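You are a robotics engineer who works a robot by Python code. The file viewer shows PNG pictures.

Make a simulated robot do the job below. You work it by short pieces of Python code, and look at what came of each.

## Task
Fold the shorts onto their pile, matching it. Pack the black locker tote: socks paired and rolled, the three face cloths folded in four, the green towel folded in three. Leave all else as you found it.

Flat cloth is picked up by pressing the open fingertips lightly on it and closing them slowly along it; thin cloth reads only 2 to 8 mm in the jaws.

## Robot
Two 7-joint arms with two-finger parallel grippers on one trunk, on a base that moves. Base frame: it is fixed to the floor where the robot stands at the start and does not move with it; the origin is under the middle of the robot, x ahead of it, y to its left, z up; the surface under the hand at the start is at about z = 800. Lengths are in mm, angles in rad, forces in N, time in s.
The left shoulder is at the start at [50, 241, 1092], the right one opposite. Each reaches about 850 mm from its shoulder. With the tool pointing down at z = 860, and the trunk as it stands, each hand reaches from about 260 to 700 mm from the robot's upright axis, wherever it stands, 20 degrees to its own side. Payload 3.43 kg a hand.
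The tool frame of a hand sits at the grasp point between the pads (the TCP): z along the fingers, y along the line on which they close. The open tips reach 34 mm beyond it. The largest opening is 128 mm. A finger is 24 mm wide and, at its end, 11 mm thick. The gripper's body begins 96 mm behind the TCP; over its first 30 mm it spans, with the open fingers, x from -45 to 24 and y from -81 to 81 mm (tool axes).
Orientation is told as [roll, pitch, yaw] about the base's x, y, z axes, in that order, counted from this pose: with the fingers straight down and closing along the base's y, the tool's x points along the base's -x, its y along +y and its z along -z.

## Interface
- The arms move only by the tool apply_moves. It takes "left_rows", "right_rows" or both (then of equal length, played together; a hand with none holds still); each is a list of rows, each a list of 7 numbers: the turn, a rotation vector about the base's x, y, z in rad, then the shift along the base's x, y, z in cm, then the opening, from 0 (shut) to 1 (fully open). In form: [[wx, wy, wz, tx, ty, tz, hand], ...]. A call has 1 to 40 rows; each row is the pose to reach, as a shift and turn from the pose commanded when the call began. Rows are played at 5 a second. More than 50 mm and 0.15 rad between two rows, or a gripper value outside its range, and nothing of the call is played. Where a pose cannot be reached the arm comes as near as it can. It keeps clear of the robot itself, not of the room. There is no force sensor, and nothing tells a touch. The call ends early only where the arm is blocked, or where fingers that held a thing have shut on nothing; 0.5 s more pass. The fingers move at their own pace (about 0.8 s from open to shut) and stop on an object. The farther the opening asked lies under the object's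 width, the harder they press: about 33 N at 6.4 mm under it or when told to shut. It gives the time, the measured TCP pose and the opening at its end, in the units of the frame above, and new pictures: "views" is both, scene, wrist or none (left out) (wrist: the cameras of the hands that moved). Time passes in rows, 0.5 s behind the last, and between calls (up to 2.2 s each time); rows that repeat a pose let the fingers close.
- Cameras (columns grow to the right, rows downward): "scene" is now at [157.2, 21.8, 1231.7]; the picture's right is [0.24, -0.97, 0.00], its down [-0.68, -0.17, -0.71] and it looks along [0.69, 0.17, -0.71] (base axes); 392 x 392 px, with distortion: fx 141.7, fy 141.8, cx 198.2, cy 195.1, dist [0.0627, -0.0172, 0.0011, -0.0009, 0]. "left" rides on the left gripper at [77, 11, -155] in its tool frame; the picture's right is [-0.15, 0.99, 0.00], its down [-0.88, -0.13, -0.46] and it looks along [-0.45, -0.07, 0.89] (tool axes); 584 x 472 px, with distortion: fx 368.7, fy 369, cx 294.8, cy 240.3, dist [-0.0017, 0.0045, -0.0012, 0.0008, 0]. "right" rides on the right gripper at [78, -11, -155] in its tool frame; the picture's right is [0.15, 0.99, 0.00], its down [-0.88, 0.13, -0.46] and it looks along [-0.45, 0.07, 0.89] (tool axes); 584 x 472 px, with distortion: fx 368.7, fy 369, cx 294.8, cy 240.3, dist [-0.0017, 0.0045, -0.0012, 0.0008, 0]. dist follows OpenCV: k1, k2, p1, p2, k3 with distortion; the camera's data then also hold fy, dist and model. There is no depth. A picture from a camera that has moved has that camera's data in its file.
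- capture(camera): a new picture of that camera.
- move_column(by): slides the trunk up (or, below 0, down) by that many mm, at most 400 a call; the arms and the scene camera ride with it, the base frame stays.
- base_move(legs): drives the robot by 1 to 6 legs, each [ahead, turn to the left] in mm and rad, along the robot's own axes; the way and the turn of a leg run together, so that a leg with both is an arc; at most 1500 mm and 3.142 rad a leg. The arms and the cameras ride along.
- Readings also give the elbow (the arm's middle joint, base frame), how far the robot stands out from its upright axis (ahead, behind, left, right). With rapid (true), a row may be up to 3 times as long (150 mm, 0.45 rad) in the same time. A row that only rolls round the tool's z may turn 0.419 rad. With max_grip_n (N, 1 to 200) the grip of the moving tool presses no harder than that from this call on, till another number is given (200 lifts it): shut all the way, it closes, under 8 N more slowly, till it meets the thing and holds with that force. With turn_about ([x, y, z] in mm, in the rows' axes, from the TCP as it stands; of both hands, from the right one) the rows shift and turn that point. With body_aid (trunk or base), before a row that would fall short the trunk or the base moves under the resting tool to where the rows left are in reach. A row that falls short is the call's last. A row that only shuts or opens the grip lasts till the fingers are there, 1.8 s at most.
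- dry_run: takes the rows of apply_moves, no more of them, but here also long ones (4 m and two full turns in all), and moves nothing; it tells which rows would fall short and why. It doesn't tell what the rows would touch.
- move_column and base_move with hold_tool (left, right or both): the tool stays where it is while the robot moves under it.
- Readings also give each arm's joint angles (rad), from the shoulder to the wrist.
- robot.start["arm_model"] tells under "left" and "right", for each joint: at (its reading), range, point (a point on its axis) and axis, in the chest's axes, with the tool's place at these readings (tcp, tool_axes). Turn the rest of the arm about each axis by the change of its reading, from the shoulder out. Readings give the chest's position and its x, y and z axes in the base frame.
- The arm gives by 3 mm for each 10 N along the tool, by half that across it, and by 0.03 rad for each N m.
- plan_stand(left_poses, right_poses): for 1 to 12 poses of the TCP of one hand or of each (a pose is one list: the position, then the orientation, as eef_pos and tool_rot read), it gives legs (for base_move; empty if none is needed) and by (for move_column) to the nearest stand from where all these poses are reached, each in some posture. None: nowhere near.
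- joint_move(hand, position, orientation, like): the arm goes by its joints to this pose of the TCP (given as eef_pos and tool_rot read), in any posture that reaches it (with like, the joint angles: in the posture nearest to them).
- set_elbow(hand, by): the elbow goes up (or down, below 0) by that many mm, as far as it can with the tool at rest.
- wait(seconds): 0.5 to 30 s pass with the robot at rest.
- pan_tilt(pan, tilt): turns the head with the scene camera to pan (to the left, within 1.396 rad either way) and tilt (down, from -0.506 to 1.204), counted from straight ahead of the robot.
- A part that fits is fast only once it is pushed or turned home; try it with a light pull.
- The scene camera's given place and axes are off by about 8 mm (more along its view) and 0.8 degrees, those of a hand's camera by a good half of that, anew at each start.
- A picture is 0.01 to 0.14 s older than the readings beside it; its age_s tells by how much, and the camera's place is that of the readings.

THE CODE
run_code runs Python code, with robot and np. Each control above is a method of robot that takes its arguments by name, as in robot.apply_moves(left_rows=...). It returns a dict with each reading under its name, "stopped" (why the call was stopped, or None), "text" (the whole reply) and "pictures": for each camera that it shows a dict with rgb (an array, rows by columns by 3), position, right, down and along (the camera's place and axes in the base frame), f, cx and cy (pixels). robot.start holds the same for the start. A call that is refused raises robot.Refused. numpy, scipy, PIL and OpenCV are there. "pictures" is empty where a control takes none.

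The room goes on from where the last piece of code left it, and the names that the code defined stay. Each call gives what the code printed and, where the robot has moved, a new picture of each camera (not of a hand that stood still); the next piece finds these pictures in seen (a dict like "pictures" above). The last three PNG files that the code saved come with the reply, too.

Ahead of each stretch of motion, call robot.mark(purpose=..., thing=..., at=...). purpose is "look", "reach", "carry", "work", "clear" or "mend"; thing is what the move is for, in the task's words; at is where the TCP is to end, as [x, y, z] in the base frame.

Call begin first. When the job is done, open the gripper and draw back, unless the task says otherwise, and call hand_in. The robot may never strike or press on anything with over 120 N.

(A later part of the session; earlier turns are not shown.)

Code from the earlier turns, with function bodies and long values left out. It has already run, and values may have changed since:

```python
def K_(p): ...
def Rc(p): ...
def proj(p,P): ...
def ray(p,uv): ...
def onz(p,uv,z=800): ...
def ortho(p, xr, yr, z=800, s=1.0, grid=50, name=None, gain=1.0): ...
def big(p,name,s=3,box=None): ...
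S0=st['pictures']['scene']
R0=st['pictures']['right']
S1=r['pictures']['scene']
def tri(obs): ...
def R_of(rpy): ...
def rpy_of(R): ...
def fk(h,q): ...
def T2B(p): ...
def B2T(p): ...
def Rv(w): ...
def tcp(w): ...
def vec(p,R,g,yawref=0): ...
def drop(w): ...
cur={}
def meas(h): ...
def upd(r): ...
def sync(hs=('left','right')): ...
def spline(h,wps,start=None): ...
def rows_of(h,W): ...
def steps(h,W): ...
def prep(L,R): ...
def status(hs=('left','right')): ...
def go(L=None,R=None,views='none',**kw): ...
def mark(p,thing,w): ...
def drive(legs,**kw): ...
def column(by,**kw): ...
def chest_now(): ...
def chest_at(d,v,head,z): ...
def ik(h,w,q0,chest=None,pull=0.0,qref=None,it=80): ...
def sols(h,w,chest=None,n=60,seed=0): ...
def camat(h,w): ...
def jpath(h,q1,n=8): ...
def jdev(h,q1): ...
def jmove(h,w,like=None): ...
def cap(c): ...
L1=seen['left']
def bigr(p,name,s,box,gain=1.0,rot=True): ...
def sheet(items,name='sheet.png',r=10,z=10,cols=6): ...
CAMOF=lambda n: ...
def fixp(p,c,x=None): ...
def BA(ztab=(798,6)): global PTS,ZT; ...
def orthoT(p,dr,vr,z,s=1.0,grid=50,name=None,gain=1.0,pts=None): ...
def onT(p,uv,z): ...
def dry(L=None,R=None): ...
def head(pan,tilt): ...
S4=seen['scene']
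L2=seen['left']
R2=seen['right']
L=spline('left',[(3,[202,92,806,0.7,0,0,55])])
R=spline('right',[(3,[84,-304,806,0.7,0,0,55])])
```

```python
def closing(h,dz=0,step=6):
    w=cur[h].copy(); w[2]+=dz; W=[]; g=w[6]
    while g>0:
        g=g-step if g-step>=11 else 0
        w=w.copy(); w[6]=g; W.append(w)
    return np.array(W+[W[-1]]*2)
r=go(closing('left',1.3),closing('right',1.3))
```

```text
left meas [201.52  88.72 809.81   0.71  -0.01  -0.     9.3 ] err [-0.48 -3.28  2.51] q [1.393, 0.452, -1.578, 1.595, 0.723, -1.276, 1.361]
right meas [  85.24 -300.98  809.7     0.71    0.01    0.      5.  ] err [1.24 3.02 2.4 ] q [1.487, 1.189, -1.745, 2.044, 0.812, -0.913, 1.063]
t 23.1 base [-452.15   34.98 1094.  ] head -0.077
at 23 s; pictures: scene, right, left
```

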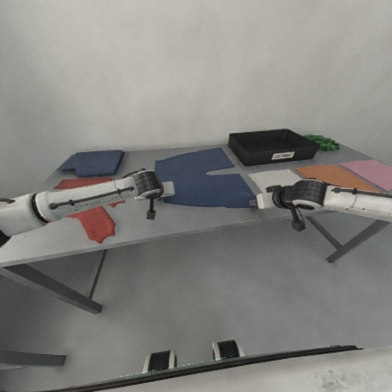

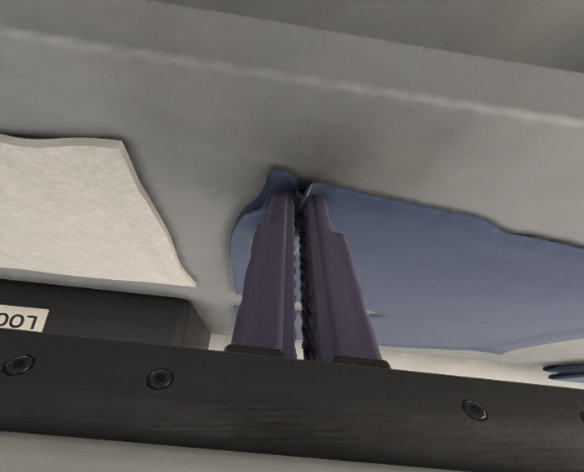

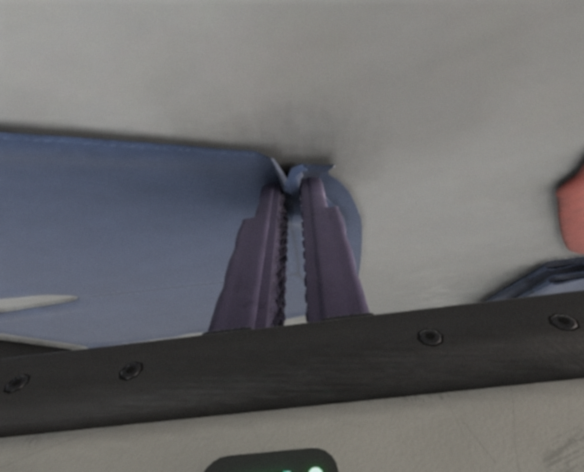

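```python
bigr(seen['left'],'a.png',6,(210,130,400,290),1.7)
bigr(seen['right'],'b.png',6,(210,140,400,300),1.7)
```

```text
at 23 s; pictures: a.png, b.png
```

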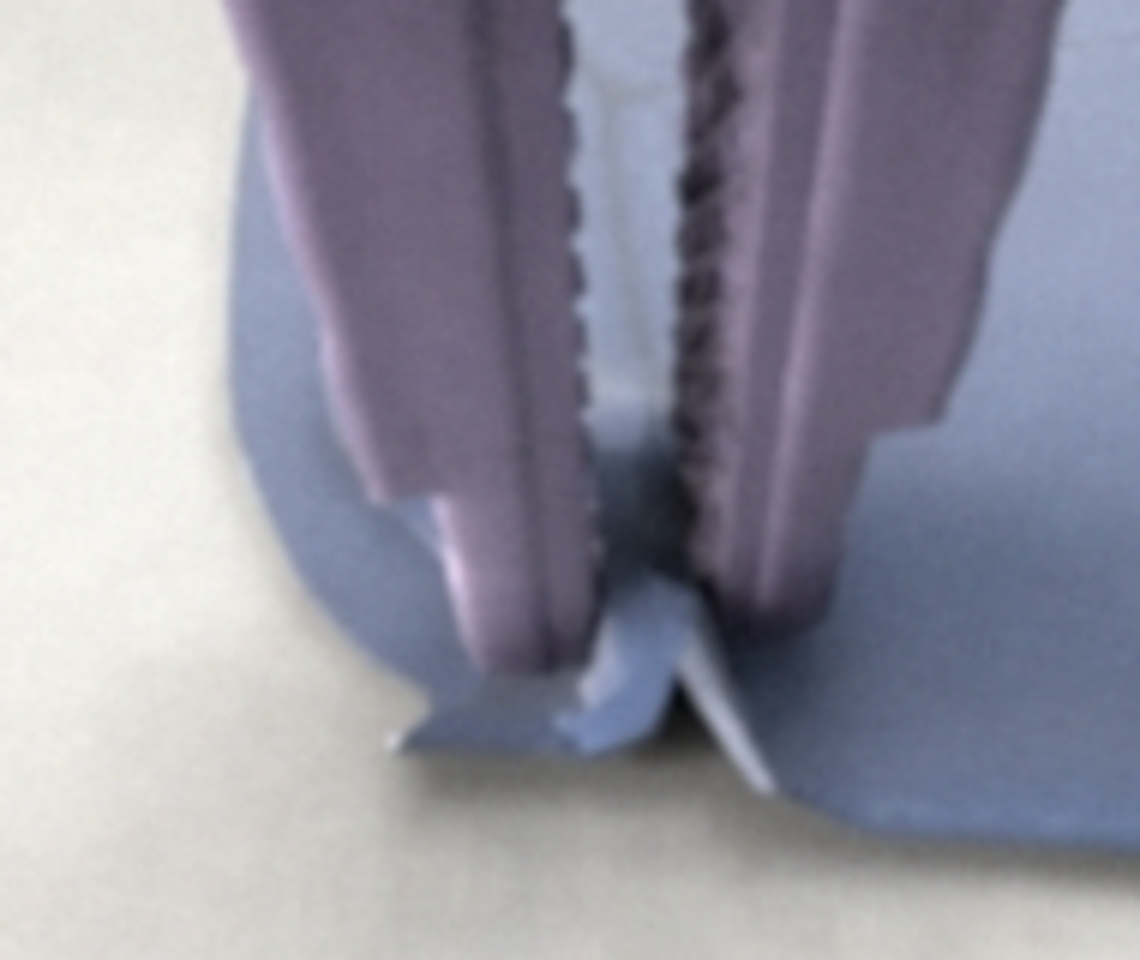

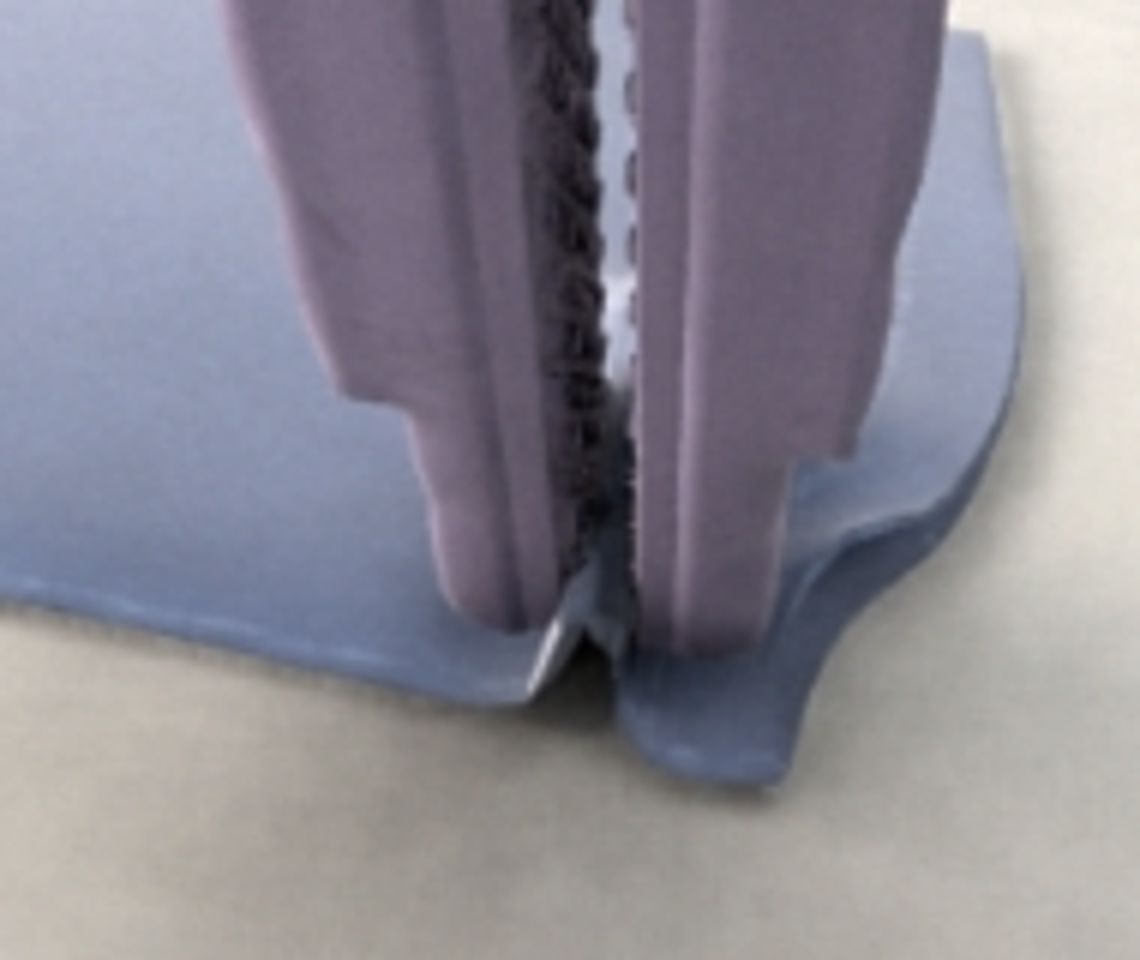

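```python
L=spline('left',[(3,[198,85,828,0.68,0,0,0]),(18,[-5,85,880,0.1,0,0,0])])
R=spline('right',[(3,[80,-297,830,0.68,0,0,0]),(18,[-112,-297,925,0.1,0,0,0])])
if dry(L,R):
    mark('work','the shorts',L[-1]); r=go(L,R)
```

```text
{'left': (18.6, 0.055), 'right': (19.0, 0.055)} 18 every row is in reach
left meas [ -4.97  84.89 880.06   0.1    0.    -0.     9.3 ] err [ 0.03 -0.11  0.06] q [1.536, 0.475, -1.353, 1.838, 1.496, -1.761, 1.421]
right meas [-111.33 -296.65  924.57    0.1     0.      0.      4.7 ] err [ 0.67  0.35 -0.43] q [1.897, 1.285, -1.56, 2.204, 1.761, -1.709, 0.857]
t 27.2 base [-451.57   34.74 1093.  ] head -0.077
at 27 s; pictures: scene, right, left
```

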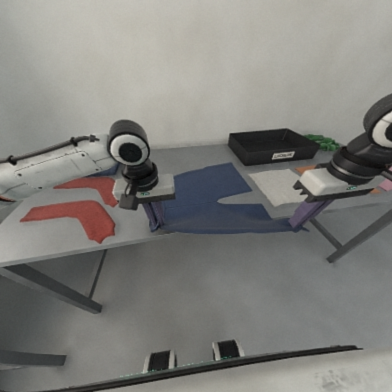

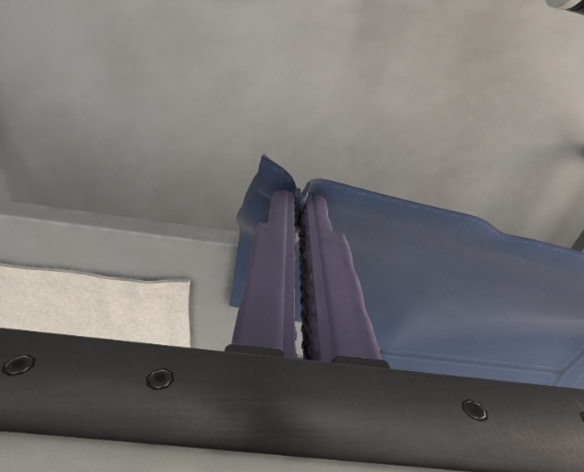

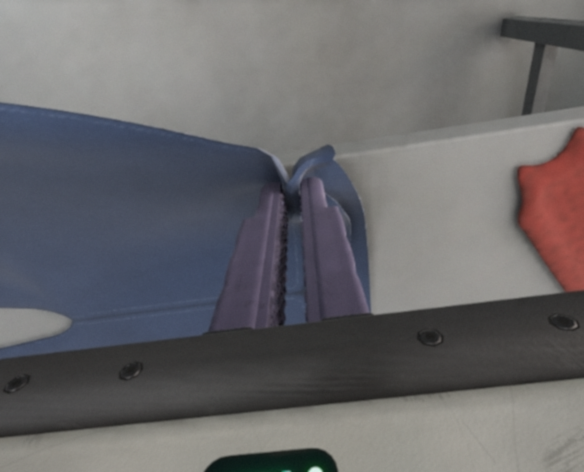

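```python
def S(): return fixp(seen['scene'],'scene')
def Lc(): return fixp(seen['left'],'left')
def Rr(): return fixp(seen['right'],'right')
orthoT(S(),(-150,650),(-500,300),803,1.4,name='a.png',gain=1.4)
orthoT(Lc(),(-50,300),(-300,300),803,1.8,name='b.png',gain=1.4)
big(seen['scene'],'s.png',6,(130,140,330,260))
```

```text
at 27 s; pictures: a.png, b.png, s.png
```

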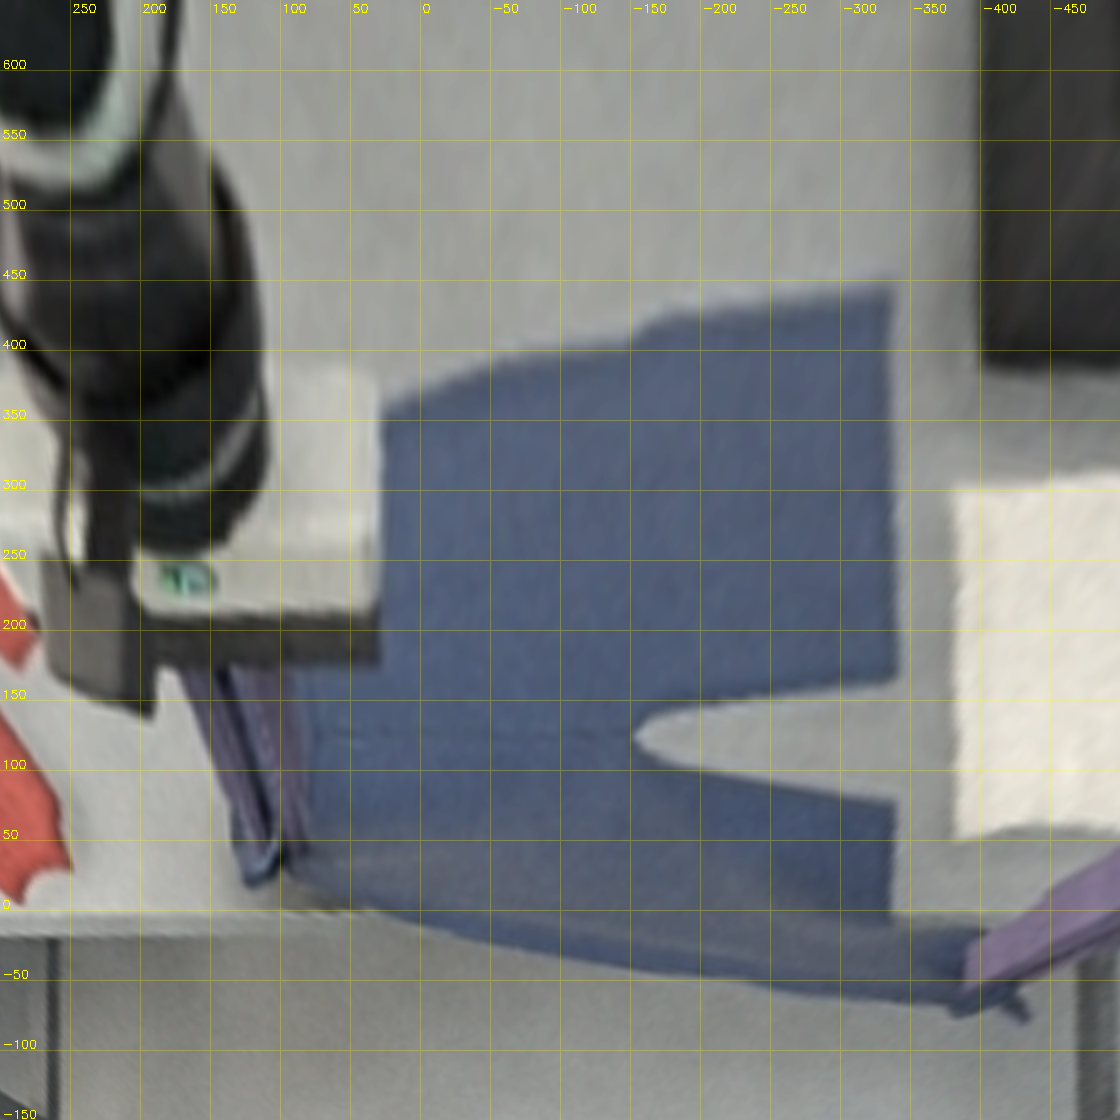

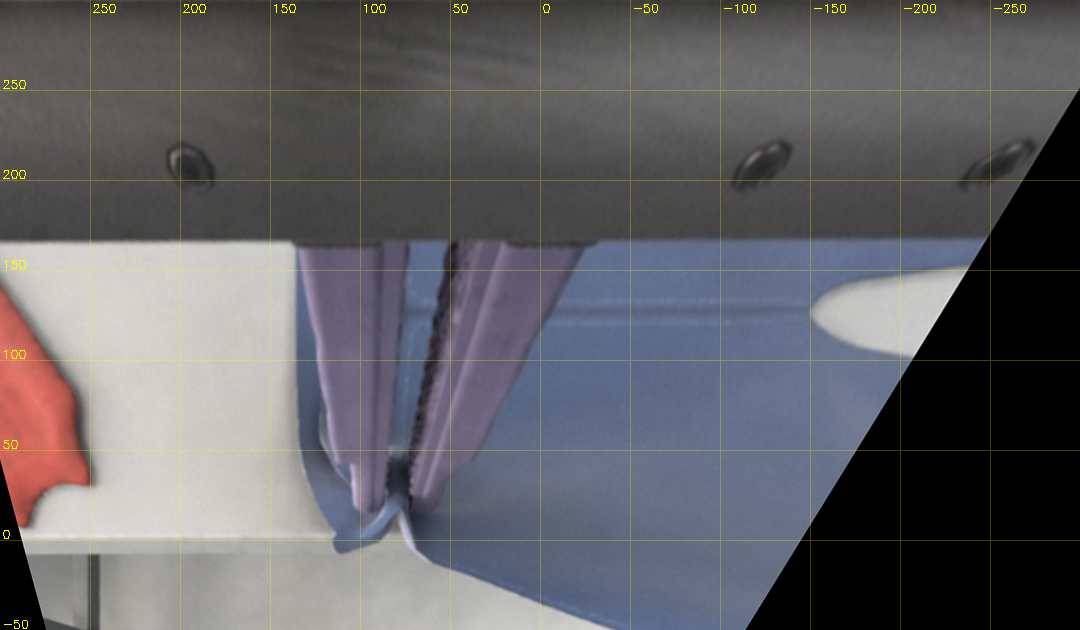

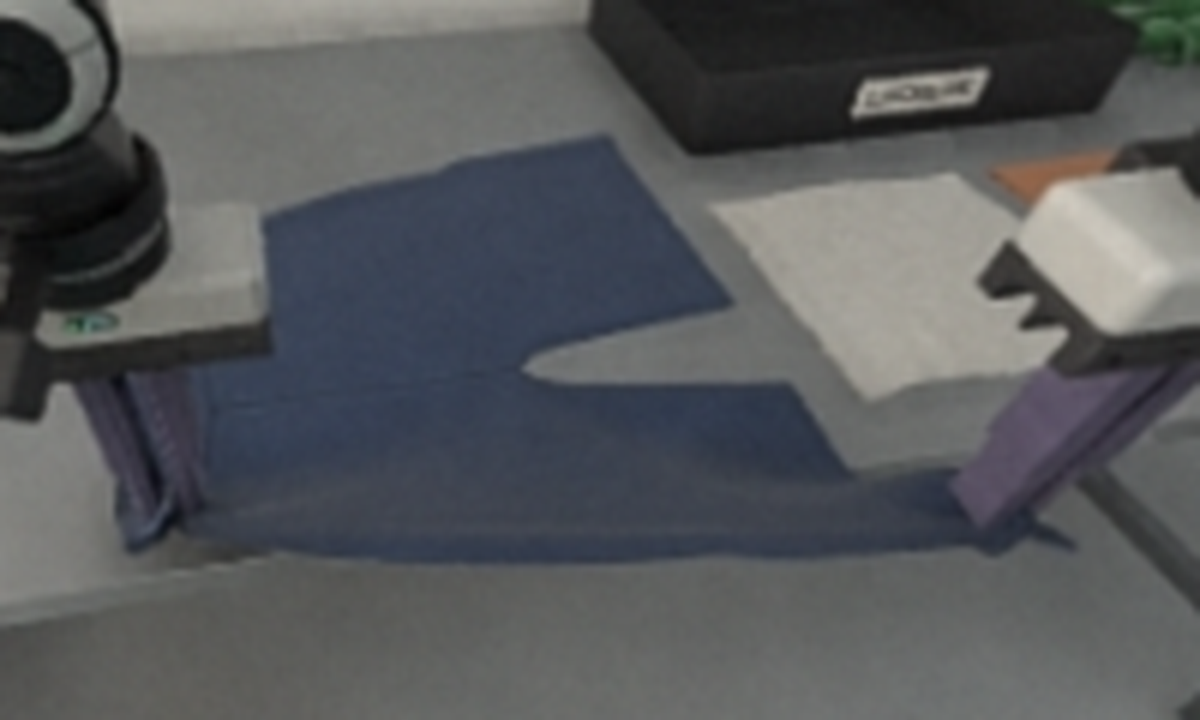

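```python
L=spline('left',[(7,[0,85,893,0.05,0,0,0])])
R=spline('right',[(7,[-12,-297,1020,0.05,0,0,0])])
if dry(L,R):
    mark('work','the shorts',np.array([250,85,893,0.05,0,0,0])); r=go(L,R)
    r=drive([[255,0.035]])
```

```text
{'left': (3.1, 0.011), 'right': (29.6, 0.011)} 7 every row is in reach
left meas [  0.1   84.02 892.85   0.05  -0.     0.     9.3 ] err [ 0.1  -0.98 -0.15] q [1.614, 0.464, -1.396, 1.761, 1.592, -1.742, 1.377]
right meas [ -11.61 -296.21 1020.15    0.05    0.01    0.      4.7 ] err [0.39 0.79 0.15] q [2.005, 0.918, -1.531, 1.613, 1.836, -1.894, 0.665]
t 29.6 base [-451.56   34.84 1090.3 ] head -0.077
left meas [250.89  85.17 892.74   0.05  -0.     0.04   9.  ] err [0. 0. 0.] q [1.613, 0.464, -1.393, 1.754, 1.597, -1.745, 1.374]
right meas [ 252.12 -295.9  1019.55    0.05    0.01    0.04    4.7 ] err [0. 0. 0.] q [2.005, 0.922, -1.531, 1.618, 1.834, -1.892, 0.667]
t 32.0 base [-198.66   19.84 1090.3 ] head -0.042
at 32 s; pictures: scene, right, left
```

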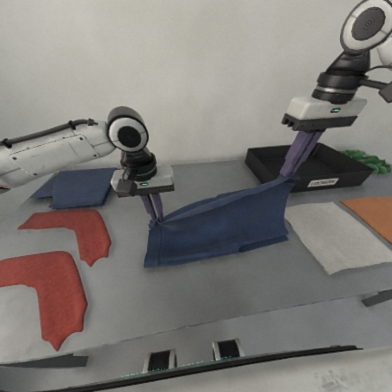

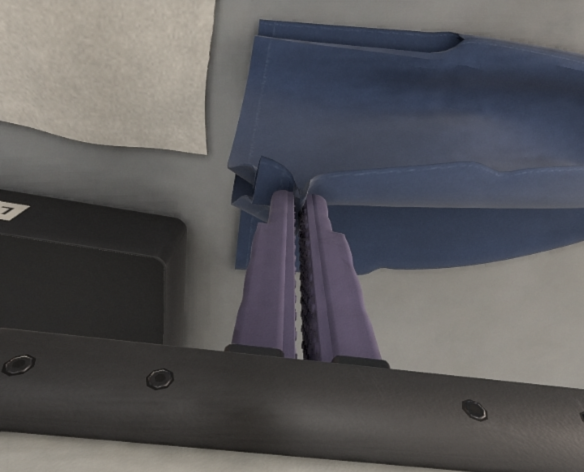

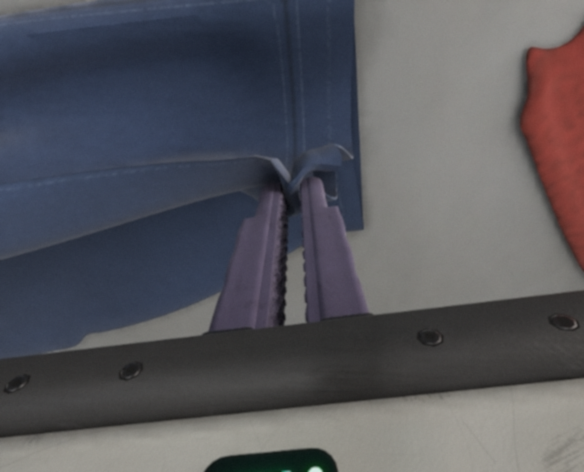

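```python
S5=seen['scene']
orthoT(Rr(),(80,520),(-480,20),803,2,name='a.png',gain=1.5)
orthoT(Lc(),(80,450),(-200,300),803,2,name='b.png',gain=1.5)
big(seen['scene'],'s.png',6,(120,150,320,290))
```

```text
at 32 s; pictures: a.png, b.png, s.png
```

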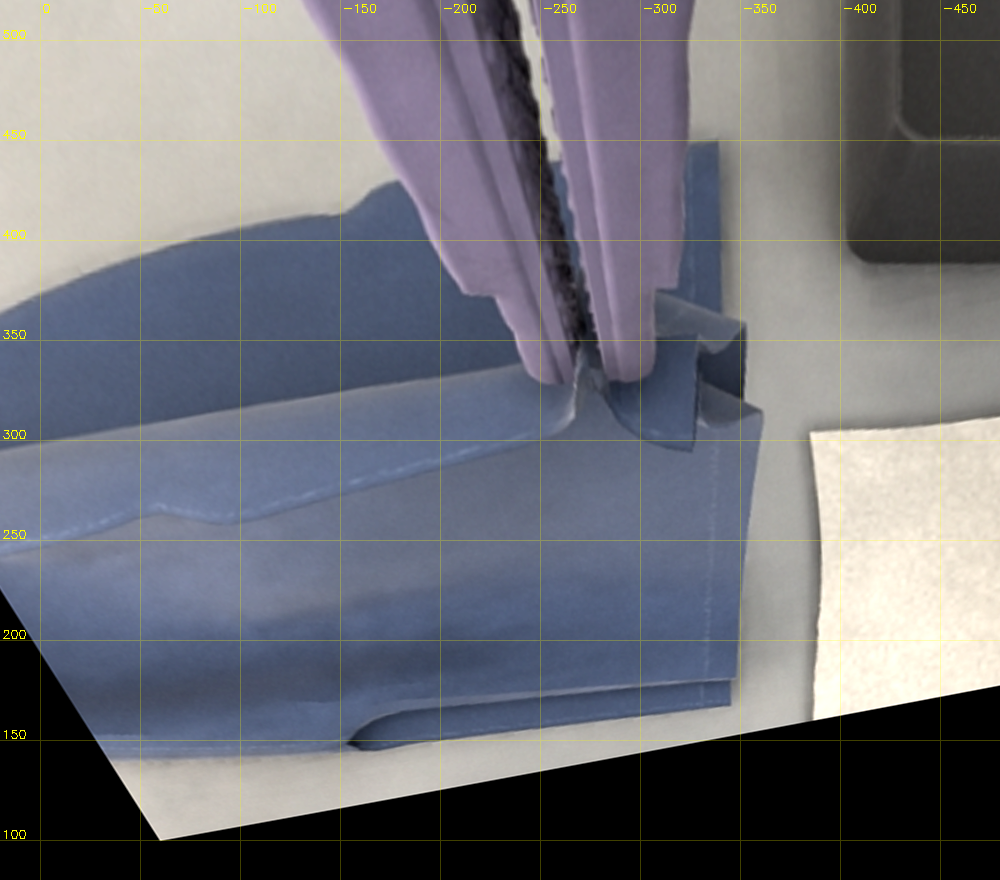

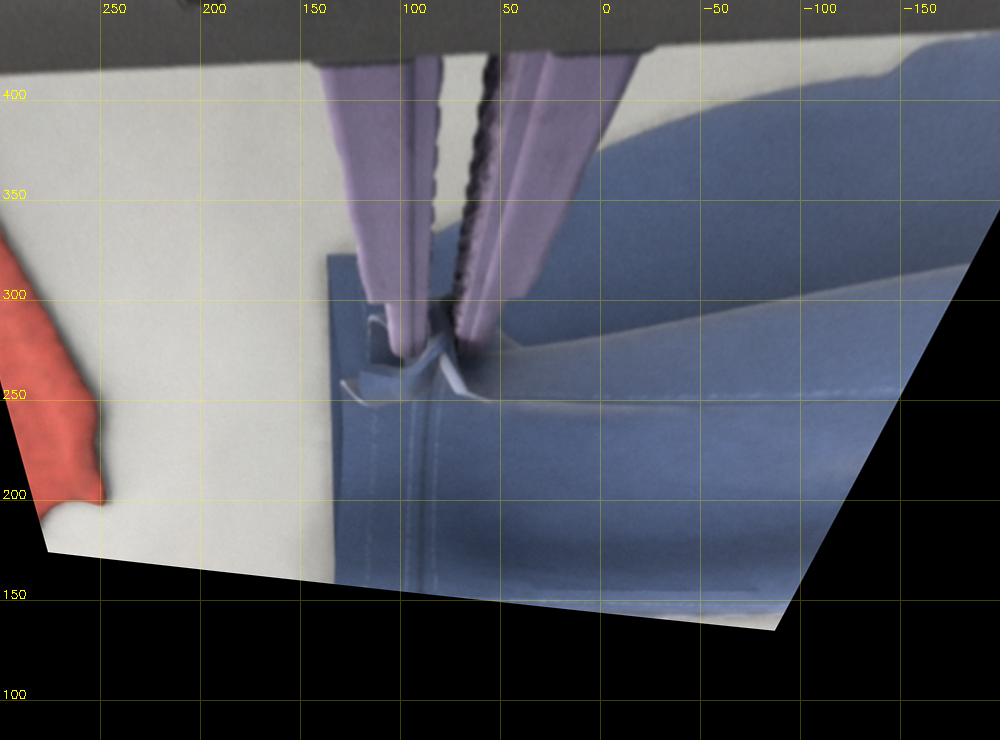

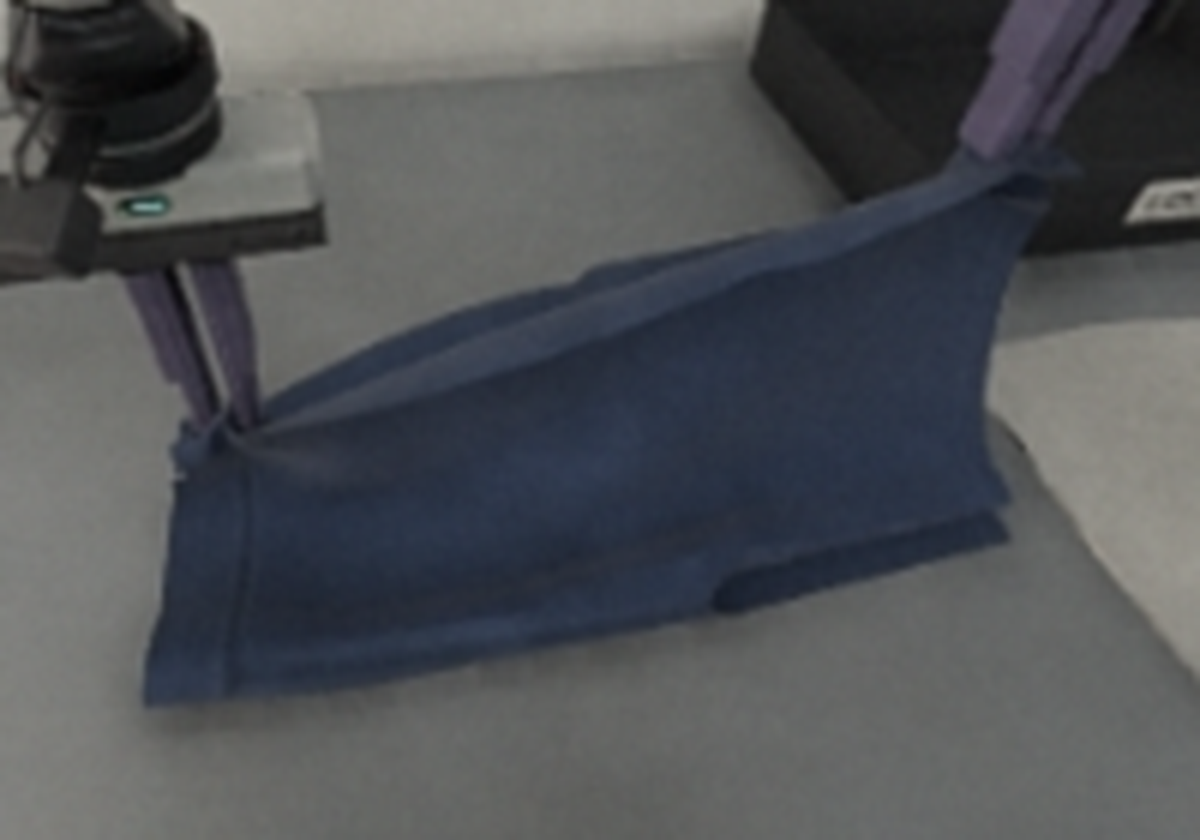

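```python
L=spline('left',[(12,[295,86,820,-0.35,0,0,0])])
R=spline('right',[(6,[338,-297,925,0.0,0,0,0]),(12,[413,-297,820,-0.08,0,0,0])])
if dry(L,R):
    mark('work','the shorts',R[-1]); r=go(L,R)
```

```text
{'left': (11.7, 0.049), 'right': (28.5, 0.018)} 12 every row is in reach
left meas [295.64  85.38 819.82  -0.35   0.     0.01   9.3 ] err [ 0.64 -0.62 -0.18] q [1.48, 0.215, -1.445, 1.007, 1.702, -1.845, 0.874]
right meas [ 412.9  -295.42  819.91   -0.08    0.01    0.      4.7 ] err [-0.1   1.58 -0.09] q [1.599, 0.356, -1.669, 0.559, 1.679, -1.623, 0.154]
t 35.6 base [-198.36   19.92 1088.6 ] head -0.042
at 36 s; pictures: scene, right, left
```

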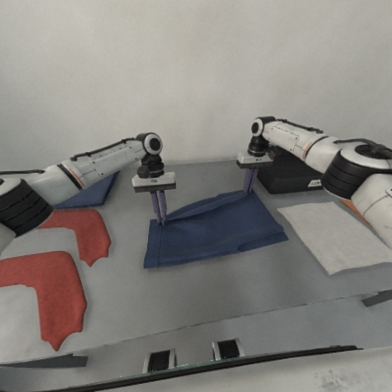

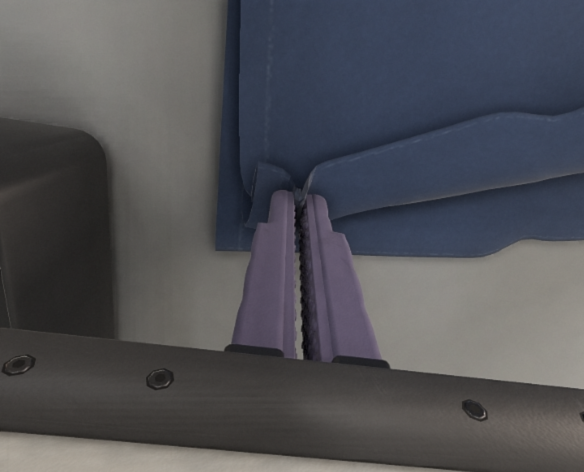

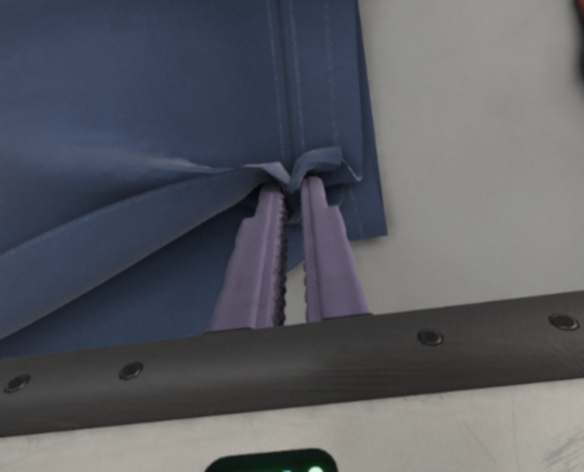

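```python
L=spline('left',[(1,[296,86,820,-0.35,0,0,30]),(3,[300,86,823,-0.35,0,0,45]),(9,[315,60,900,0.0,0,0,60])])
R=spline('right',[(1,[414,-297,820,-0.08,0,0,30]),(3,[417,-297,823,-0.08,0,0,45]),(9,[390,-285,900,0.15,0,0,60])])
if dry(L,R):
    mark('clear','the shorts',R[-1]); r=go(L,R)
    orthoT(S(),(50,550),(-450,250),806,1.6,name='a.png',gain=1.5)
```

```text
{'left': (19.8, 0.084), 'right': (20.2, 0.055)} 9 every row is in reach
left meas [315.23  59.73 900.3    0.     0.    -0.    59.8 ] err [ 0.23 -0.27  0.3 ] q [1.646, 0.288, -1.421, 1.347, 1.604, -1.754, 1.108]
right meas [ 390.81 -284.51  900.49    0.15    0.      0.     59.5 ] err [0.81 0.49 0.49] q [1.766, 0.689, -1.648, 1.25, 1.625, -1.531, 0.517]
t 38.1 base [-198.36   19.82 1089.4 ] head -0.042
at 38 s; pictures: scene, right, left, a.png
```

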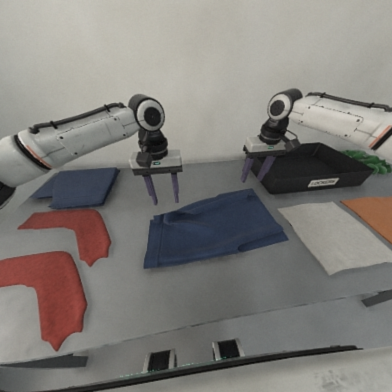

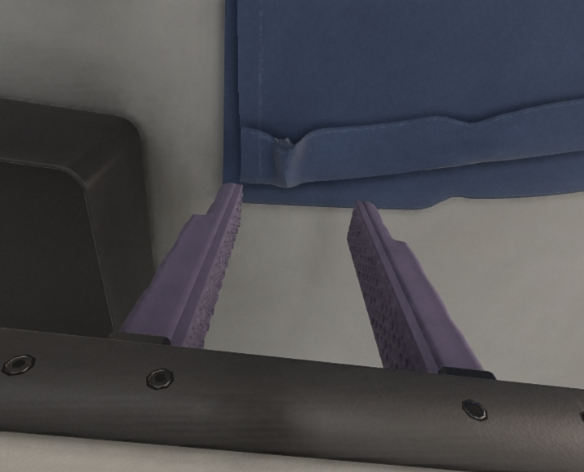

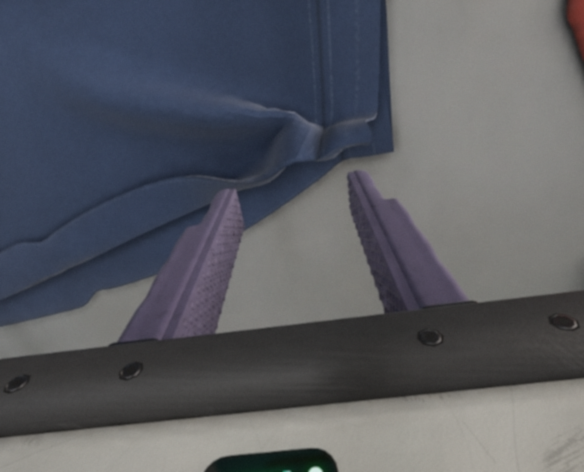

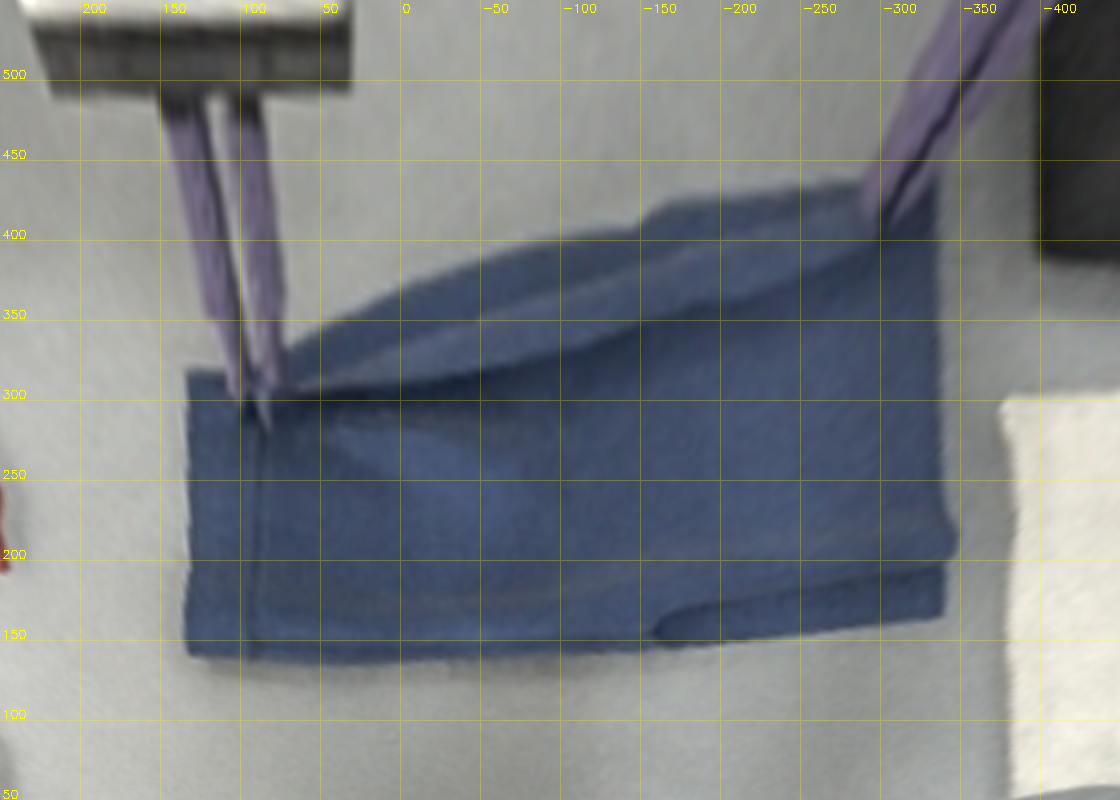

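```python
orthoT(S(),(50,550),(-450,250),806,1.6,name='a.png',gain=1.5)
orthoT(Rr(),(230,500),(-400,-50),808,3,name='b.png',gain=1.7)
orthoT(Lc(),(180,450),(-200,200),808,3,name='c.png',gain=1.7)
```

```text
at 38 s; pictures: a.png, b.png, c.png
```

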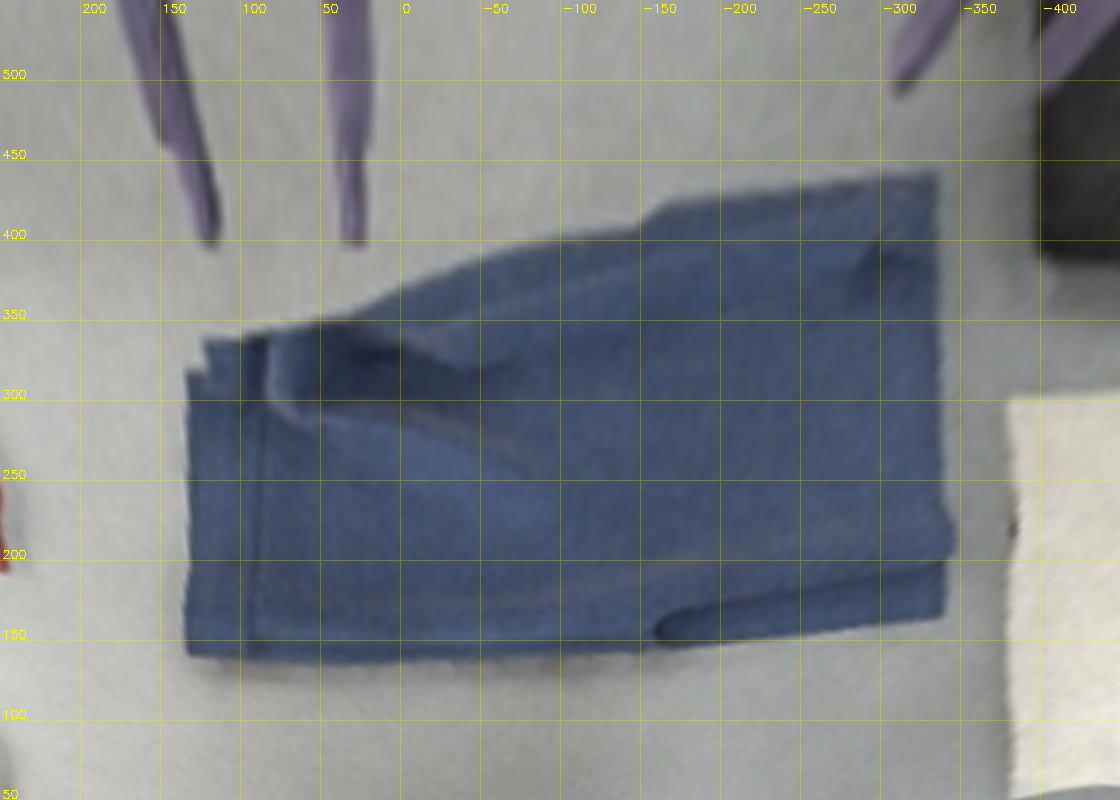

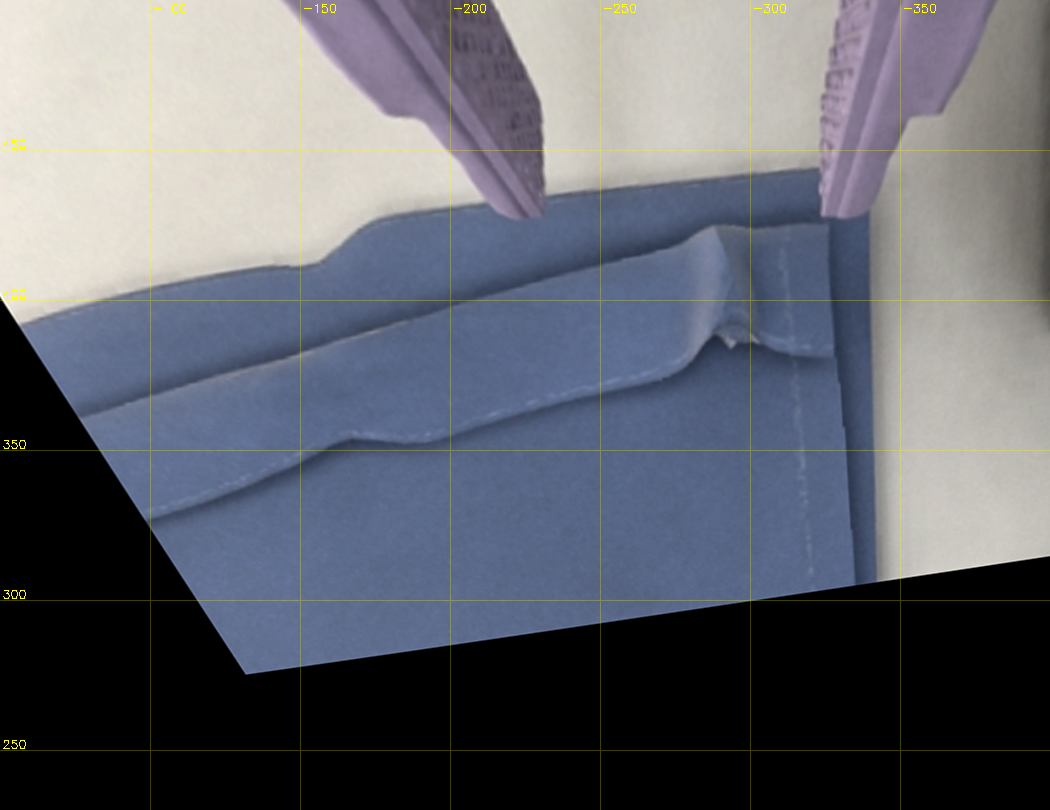

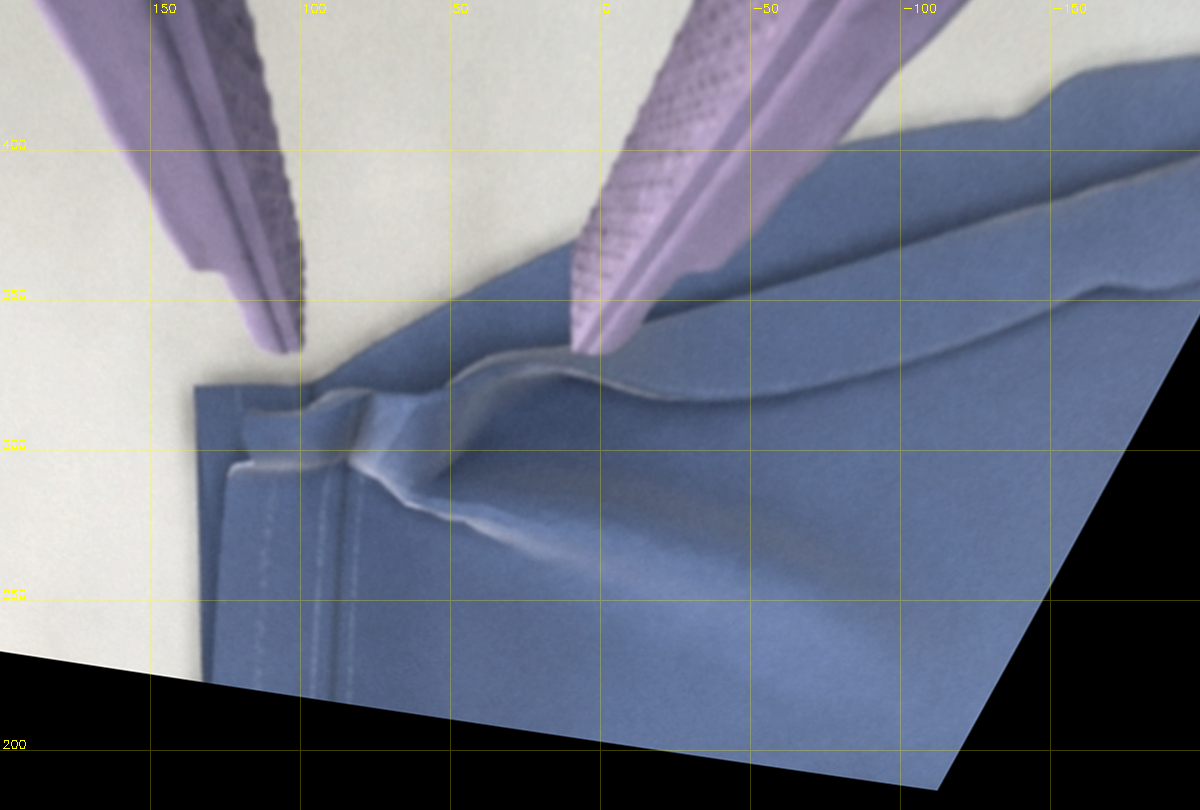

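```python
def match(pa,pb,d,v,zs=np.arange(790,830,0.5),r=14):
    # height at which a patch round (d,v) looks alike in two pictures
    out=[]
    for z in zs:
        A=orthoT(pa,(d-r,d+r),(v-r,v+r),z,2,0).astype(float).sum(2); B=orthoT(pb,(d-r,d+r),(v-r,v+r),z,2,0).astype(float).sum(2)
        A-=A.mean();B-=B.mean(); out.append((A*B).sum()/np.sqrt((A*A).sum()*(B*B).sum()+1e-9))
    i=int(np.argmax(out)); return zs[i],round(out[i],2)
print('lower notch',match(Lc(),Rr(),420,-158))
print('flap notch',match(Lc(),Rr(),352,-166))
print('crease',match(Lc(),Rr(),378,-140))
bigr(seen['left'],'a.png',3,(0,60,420,340),1.7)
bigr(seen['right'],'b.png',3,(200,40,584,240),1.7)
```

```text
lower notch (np.float64(794.5), np.float64(0.99))
flap notch (np.float64(808.0), np.float64(0.84))
crease (np.float64(806.5), np.float64(0.86))
at 38 s; pictures: a.png, b.png
```

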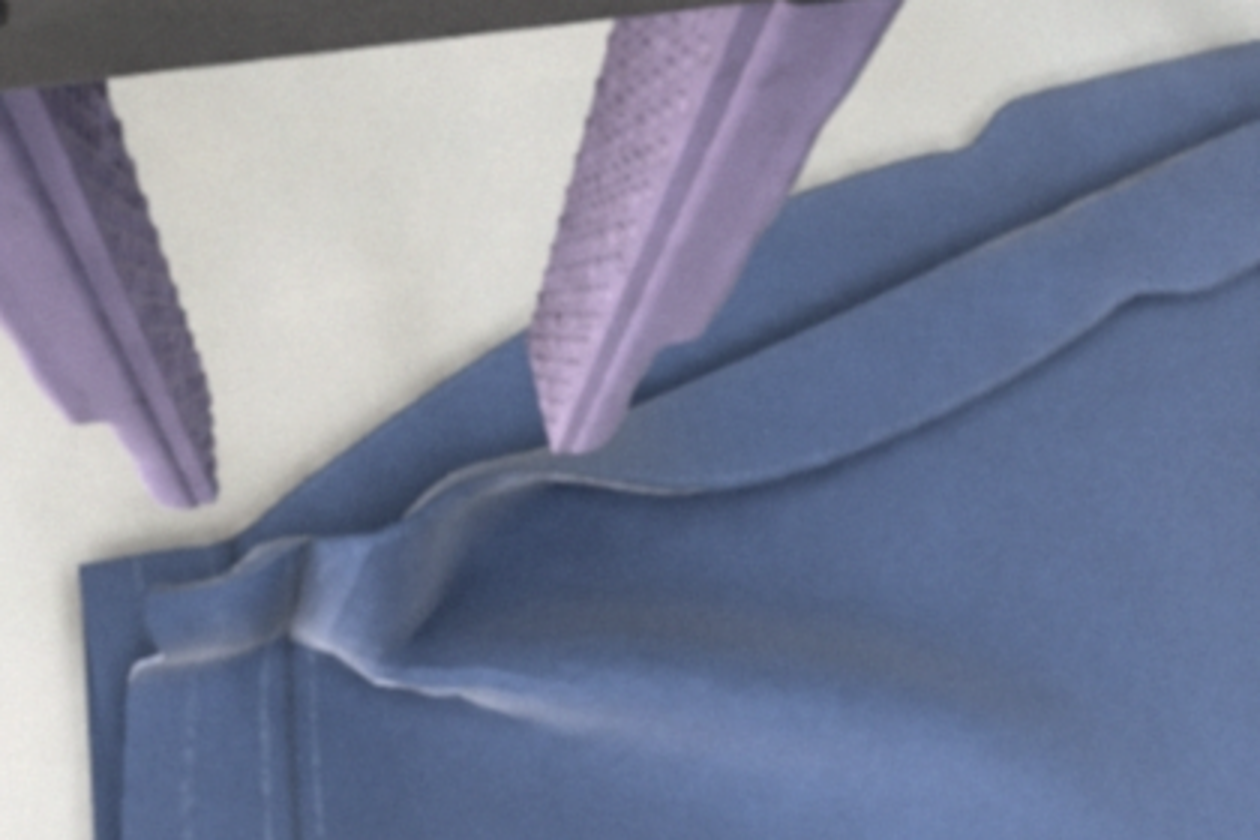

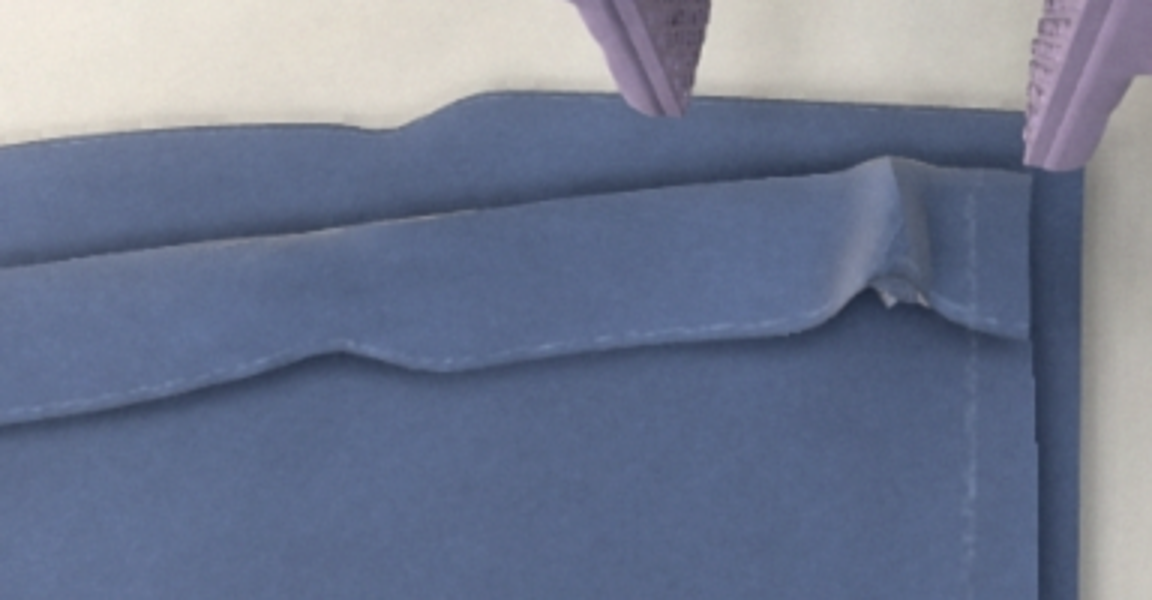

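```python
L=spline('left',[(3,[268,20,850,0,0,0,105]),(6,[262,8,809.5,0,0,0,117]),(16,[395,8,808.5,0,0,0,117]),(20,[400,0,870,0.2,0,0,100])])
R=spline('right',[(3,[335,-255,850,0.03,0,0,105]),(6,[322,-244,809.5,0,0,0,117]),(16,[465,-244,810,0.15,0,0,117]),(20,[440,-244,875,0.25,0,0,100])])
if dry(L,R):
    mark('mend','the shorts',R[15]); r=go(L,R)
```

```text
{'left': (35.0, 0.069), 'right': (33.7, 0.054)} 20 every row is in reach
left meas [400.03   0.06 870.76   0.2   -0.    -0.   100.1 ] err [0.03 0.06 0.76] q [1.627, 0.058, -1.503, 1.023, 1.415, -1.552, 1.004]
right meas [ 440.34 -244.27  875.07    0.25   -0.      0.     99.5 ] err [ 0.34 -0.27  0.07] q [1.702, 0.557, -1.655, 1.145, 1.546, -1.391, 0.552]
t 42.8 base [-198.36   19.82 1090.3 ] head -0.042
at 43 s; pictures: scene, right, left
```

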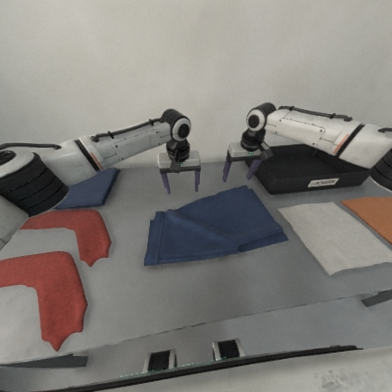

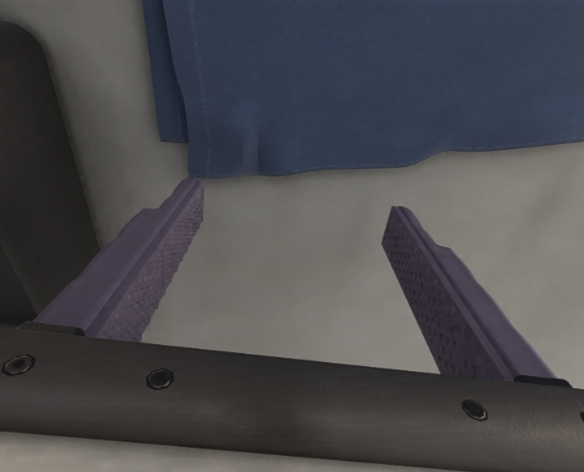

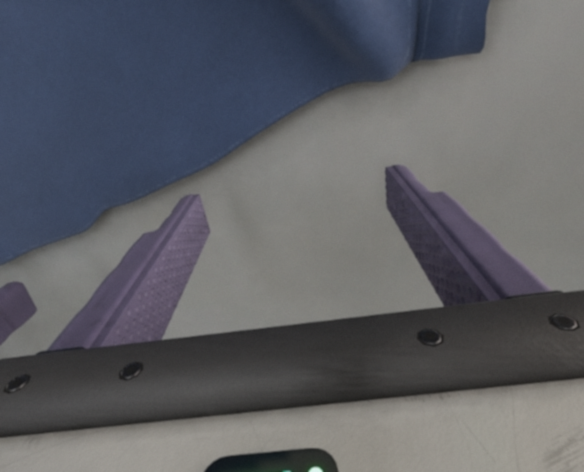

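```python
S6=seen['scene']
orthoT(S(),(50,550),(-450,250),806,1.6,name='a.png',gain=1.6)
orthoT(S(),(350,780),(280,720),825,2.2,name='b.png',gain=1.6)
big(S6,'s.png',7,(130,165,310,285))
```

```text
at 43 s; pictures: a.png, b.png, s.png
```

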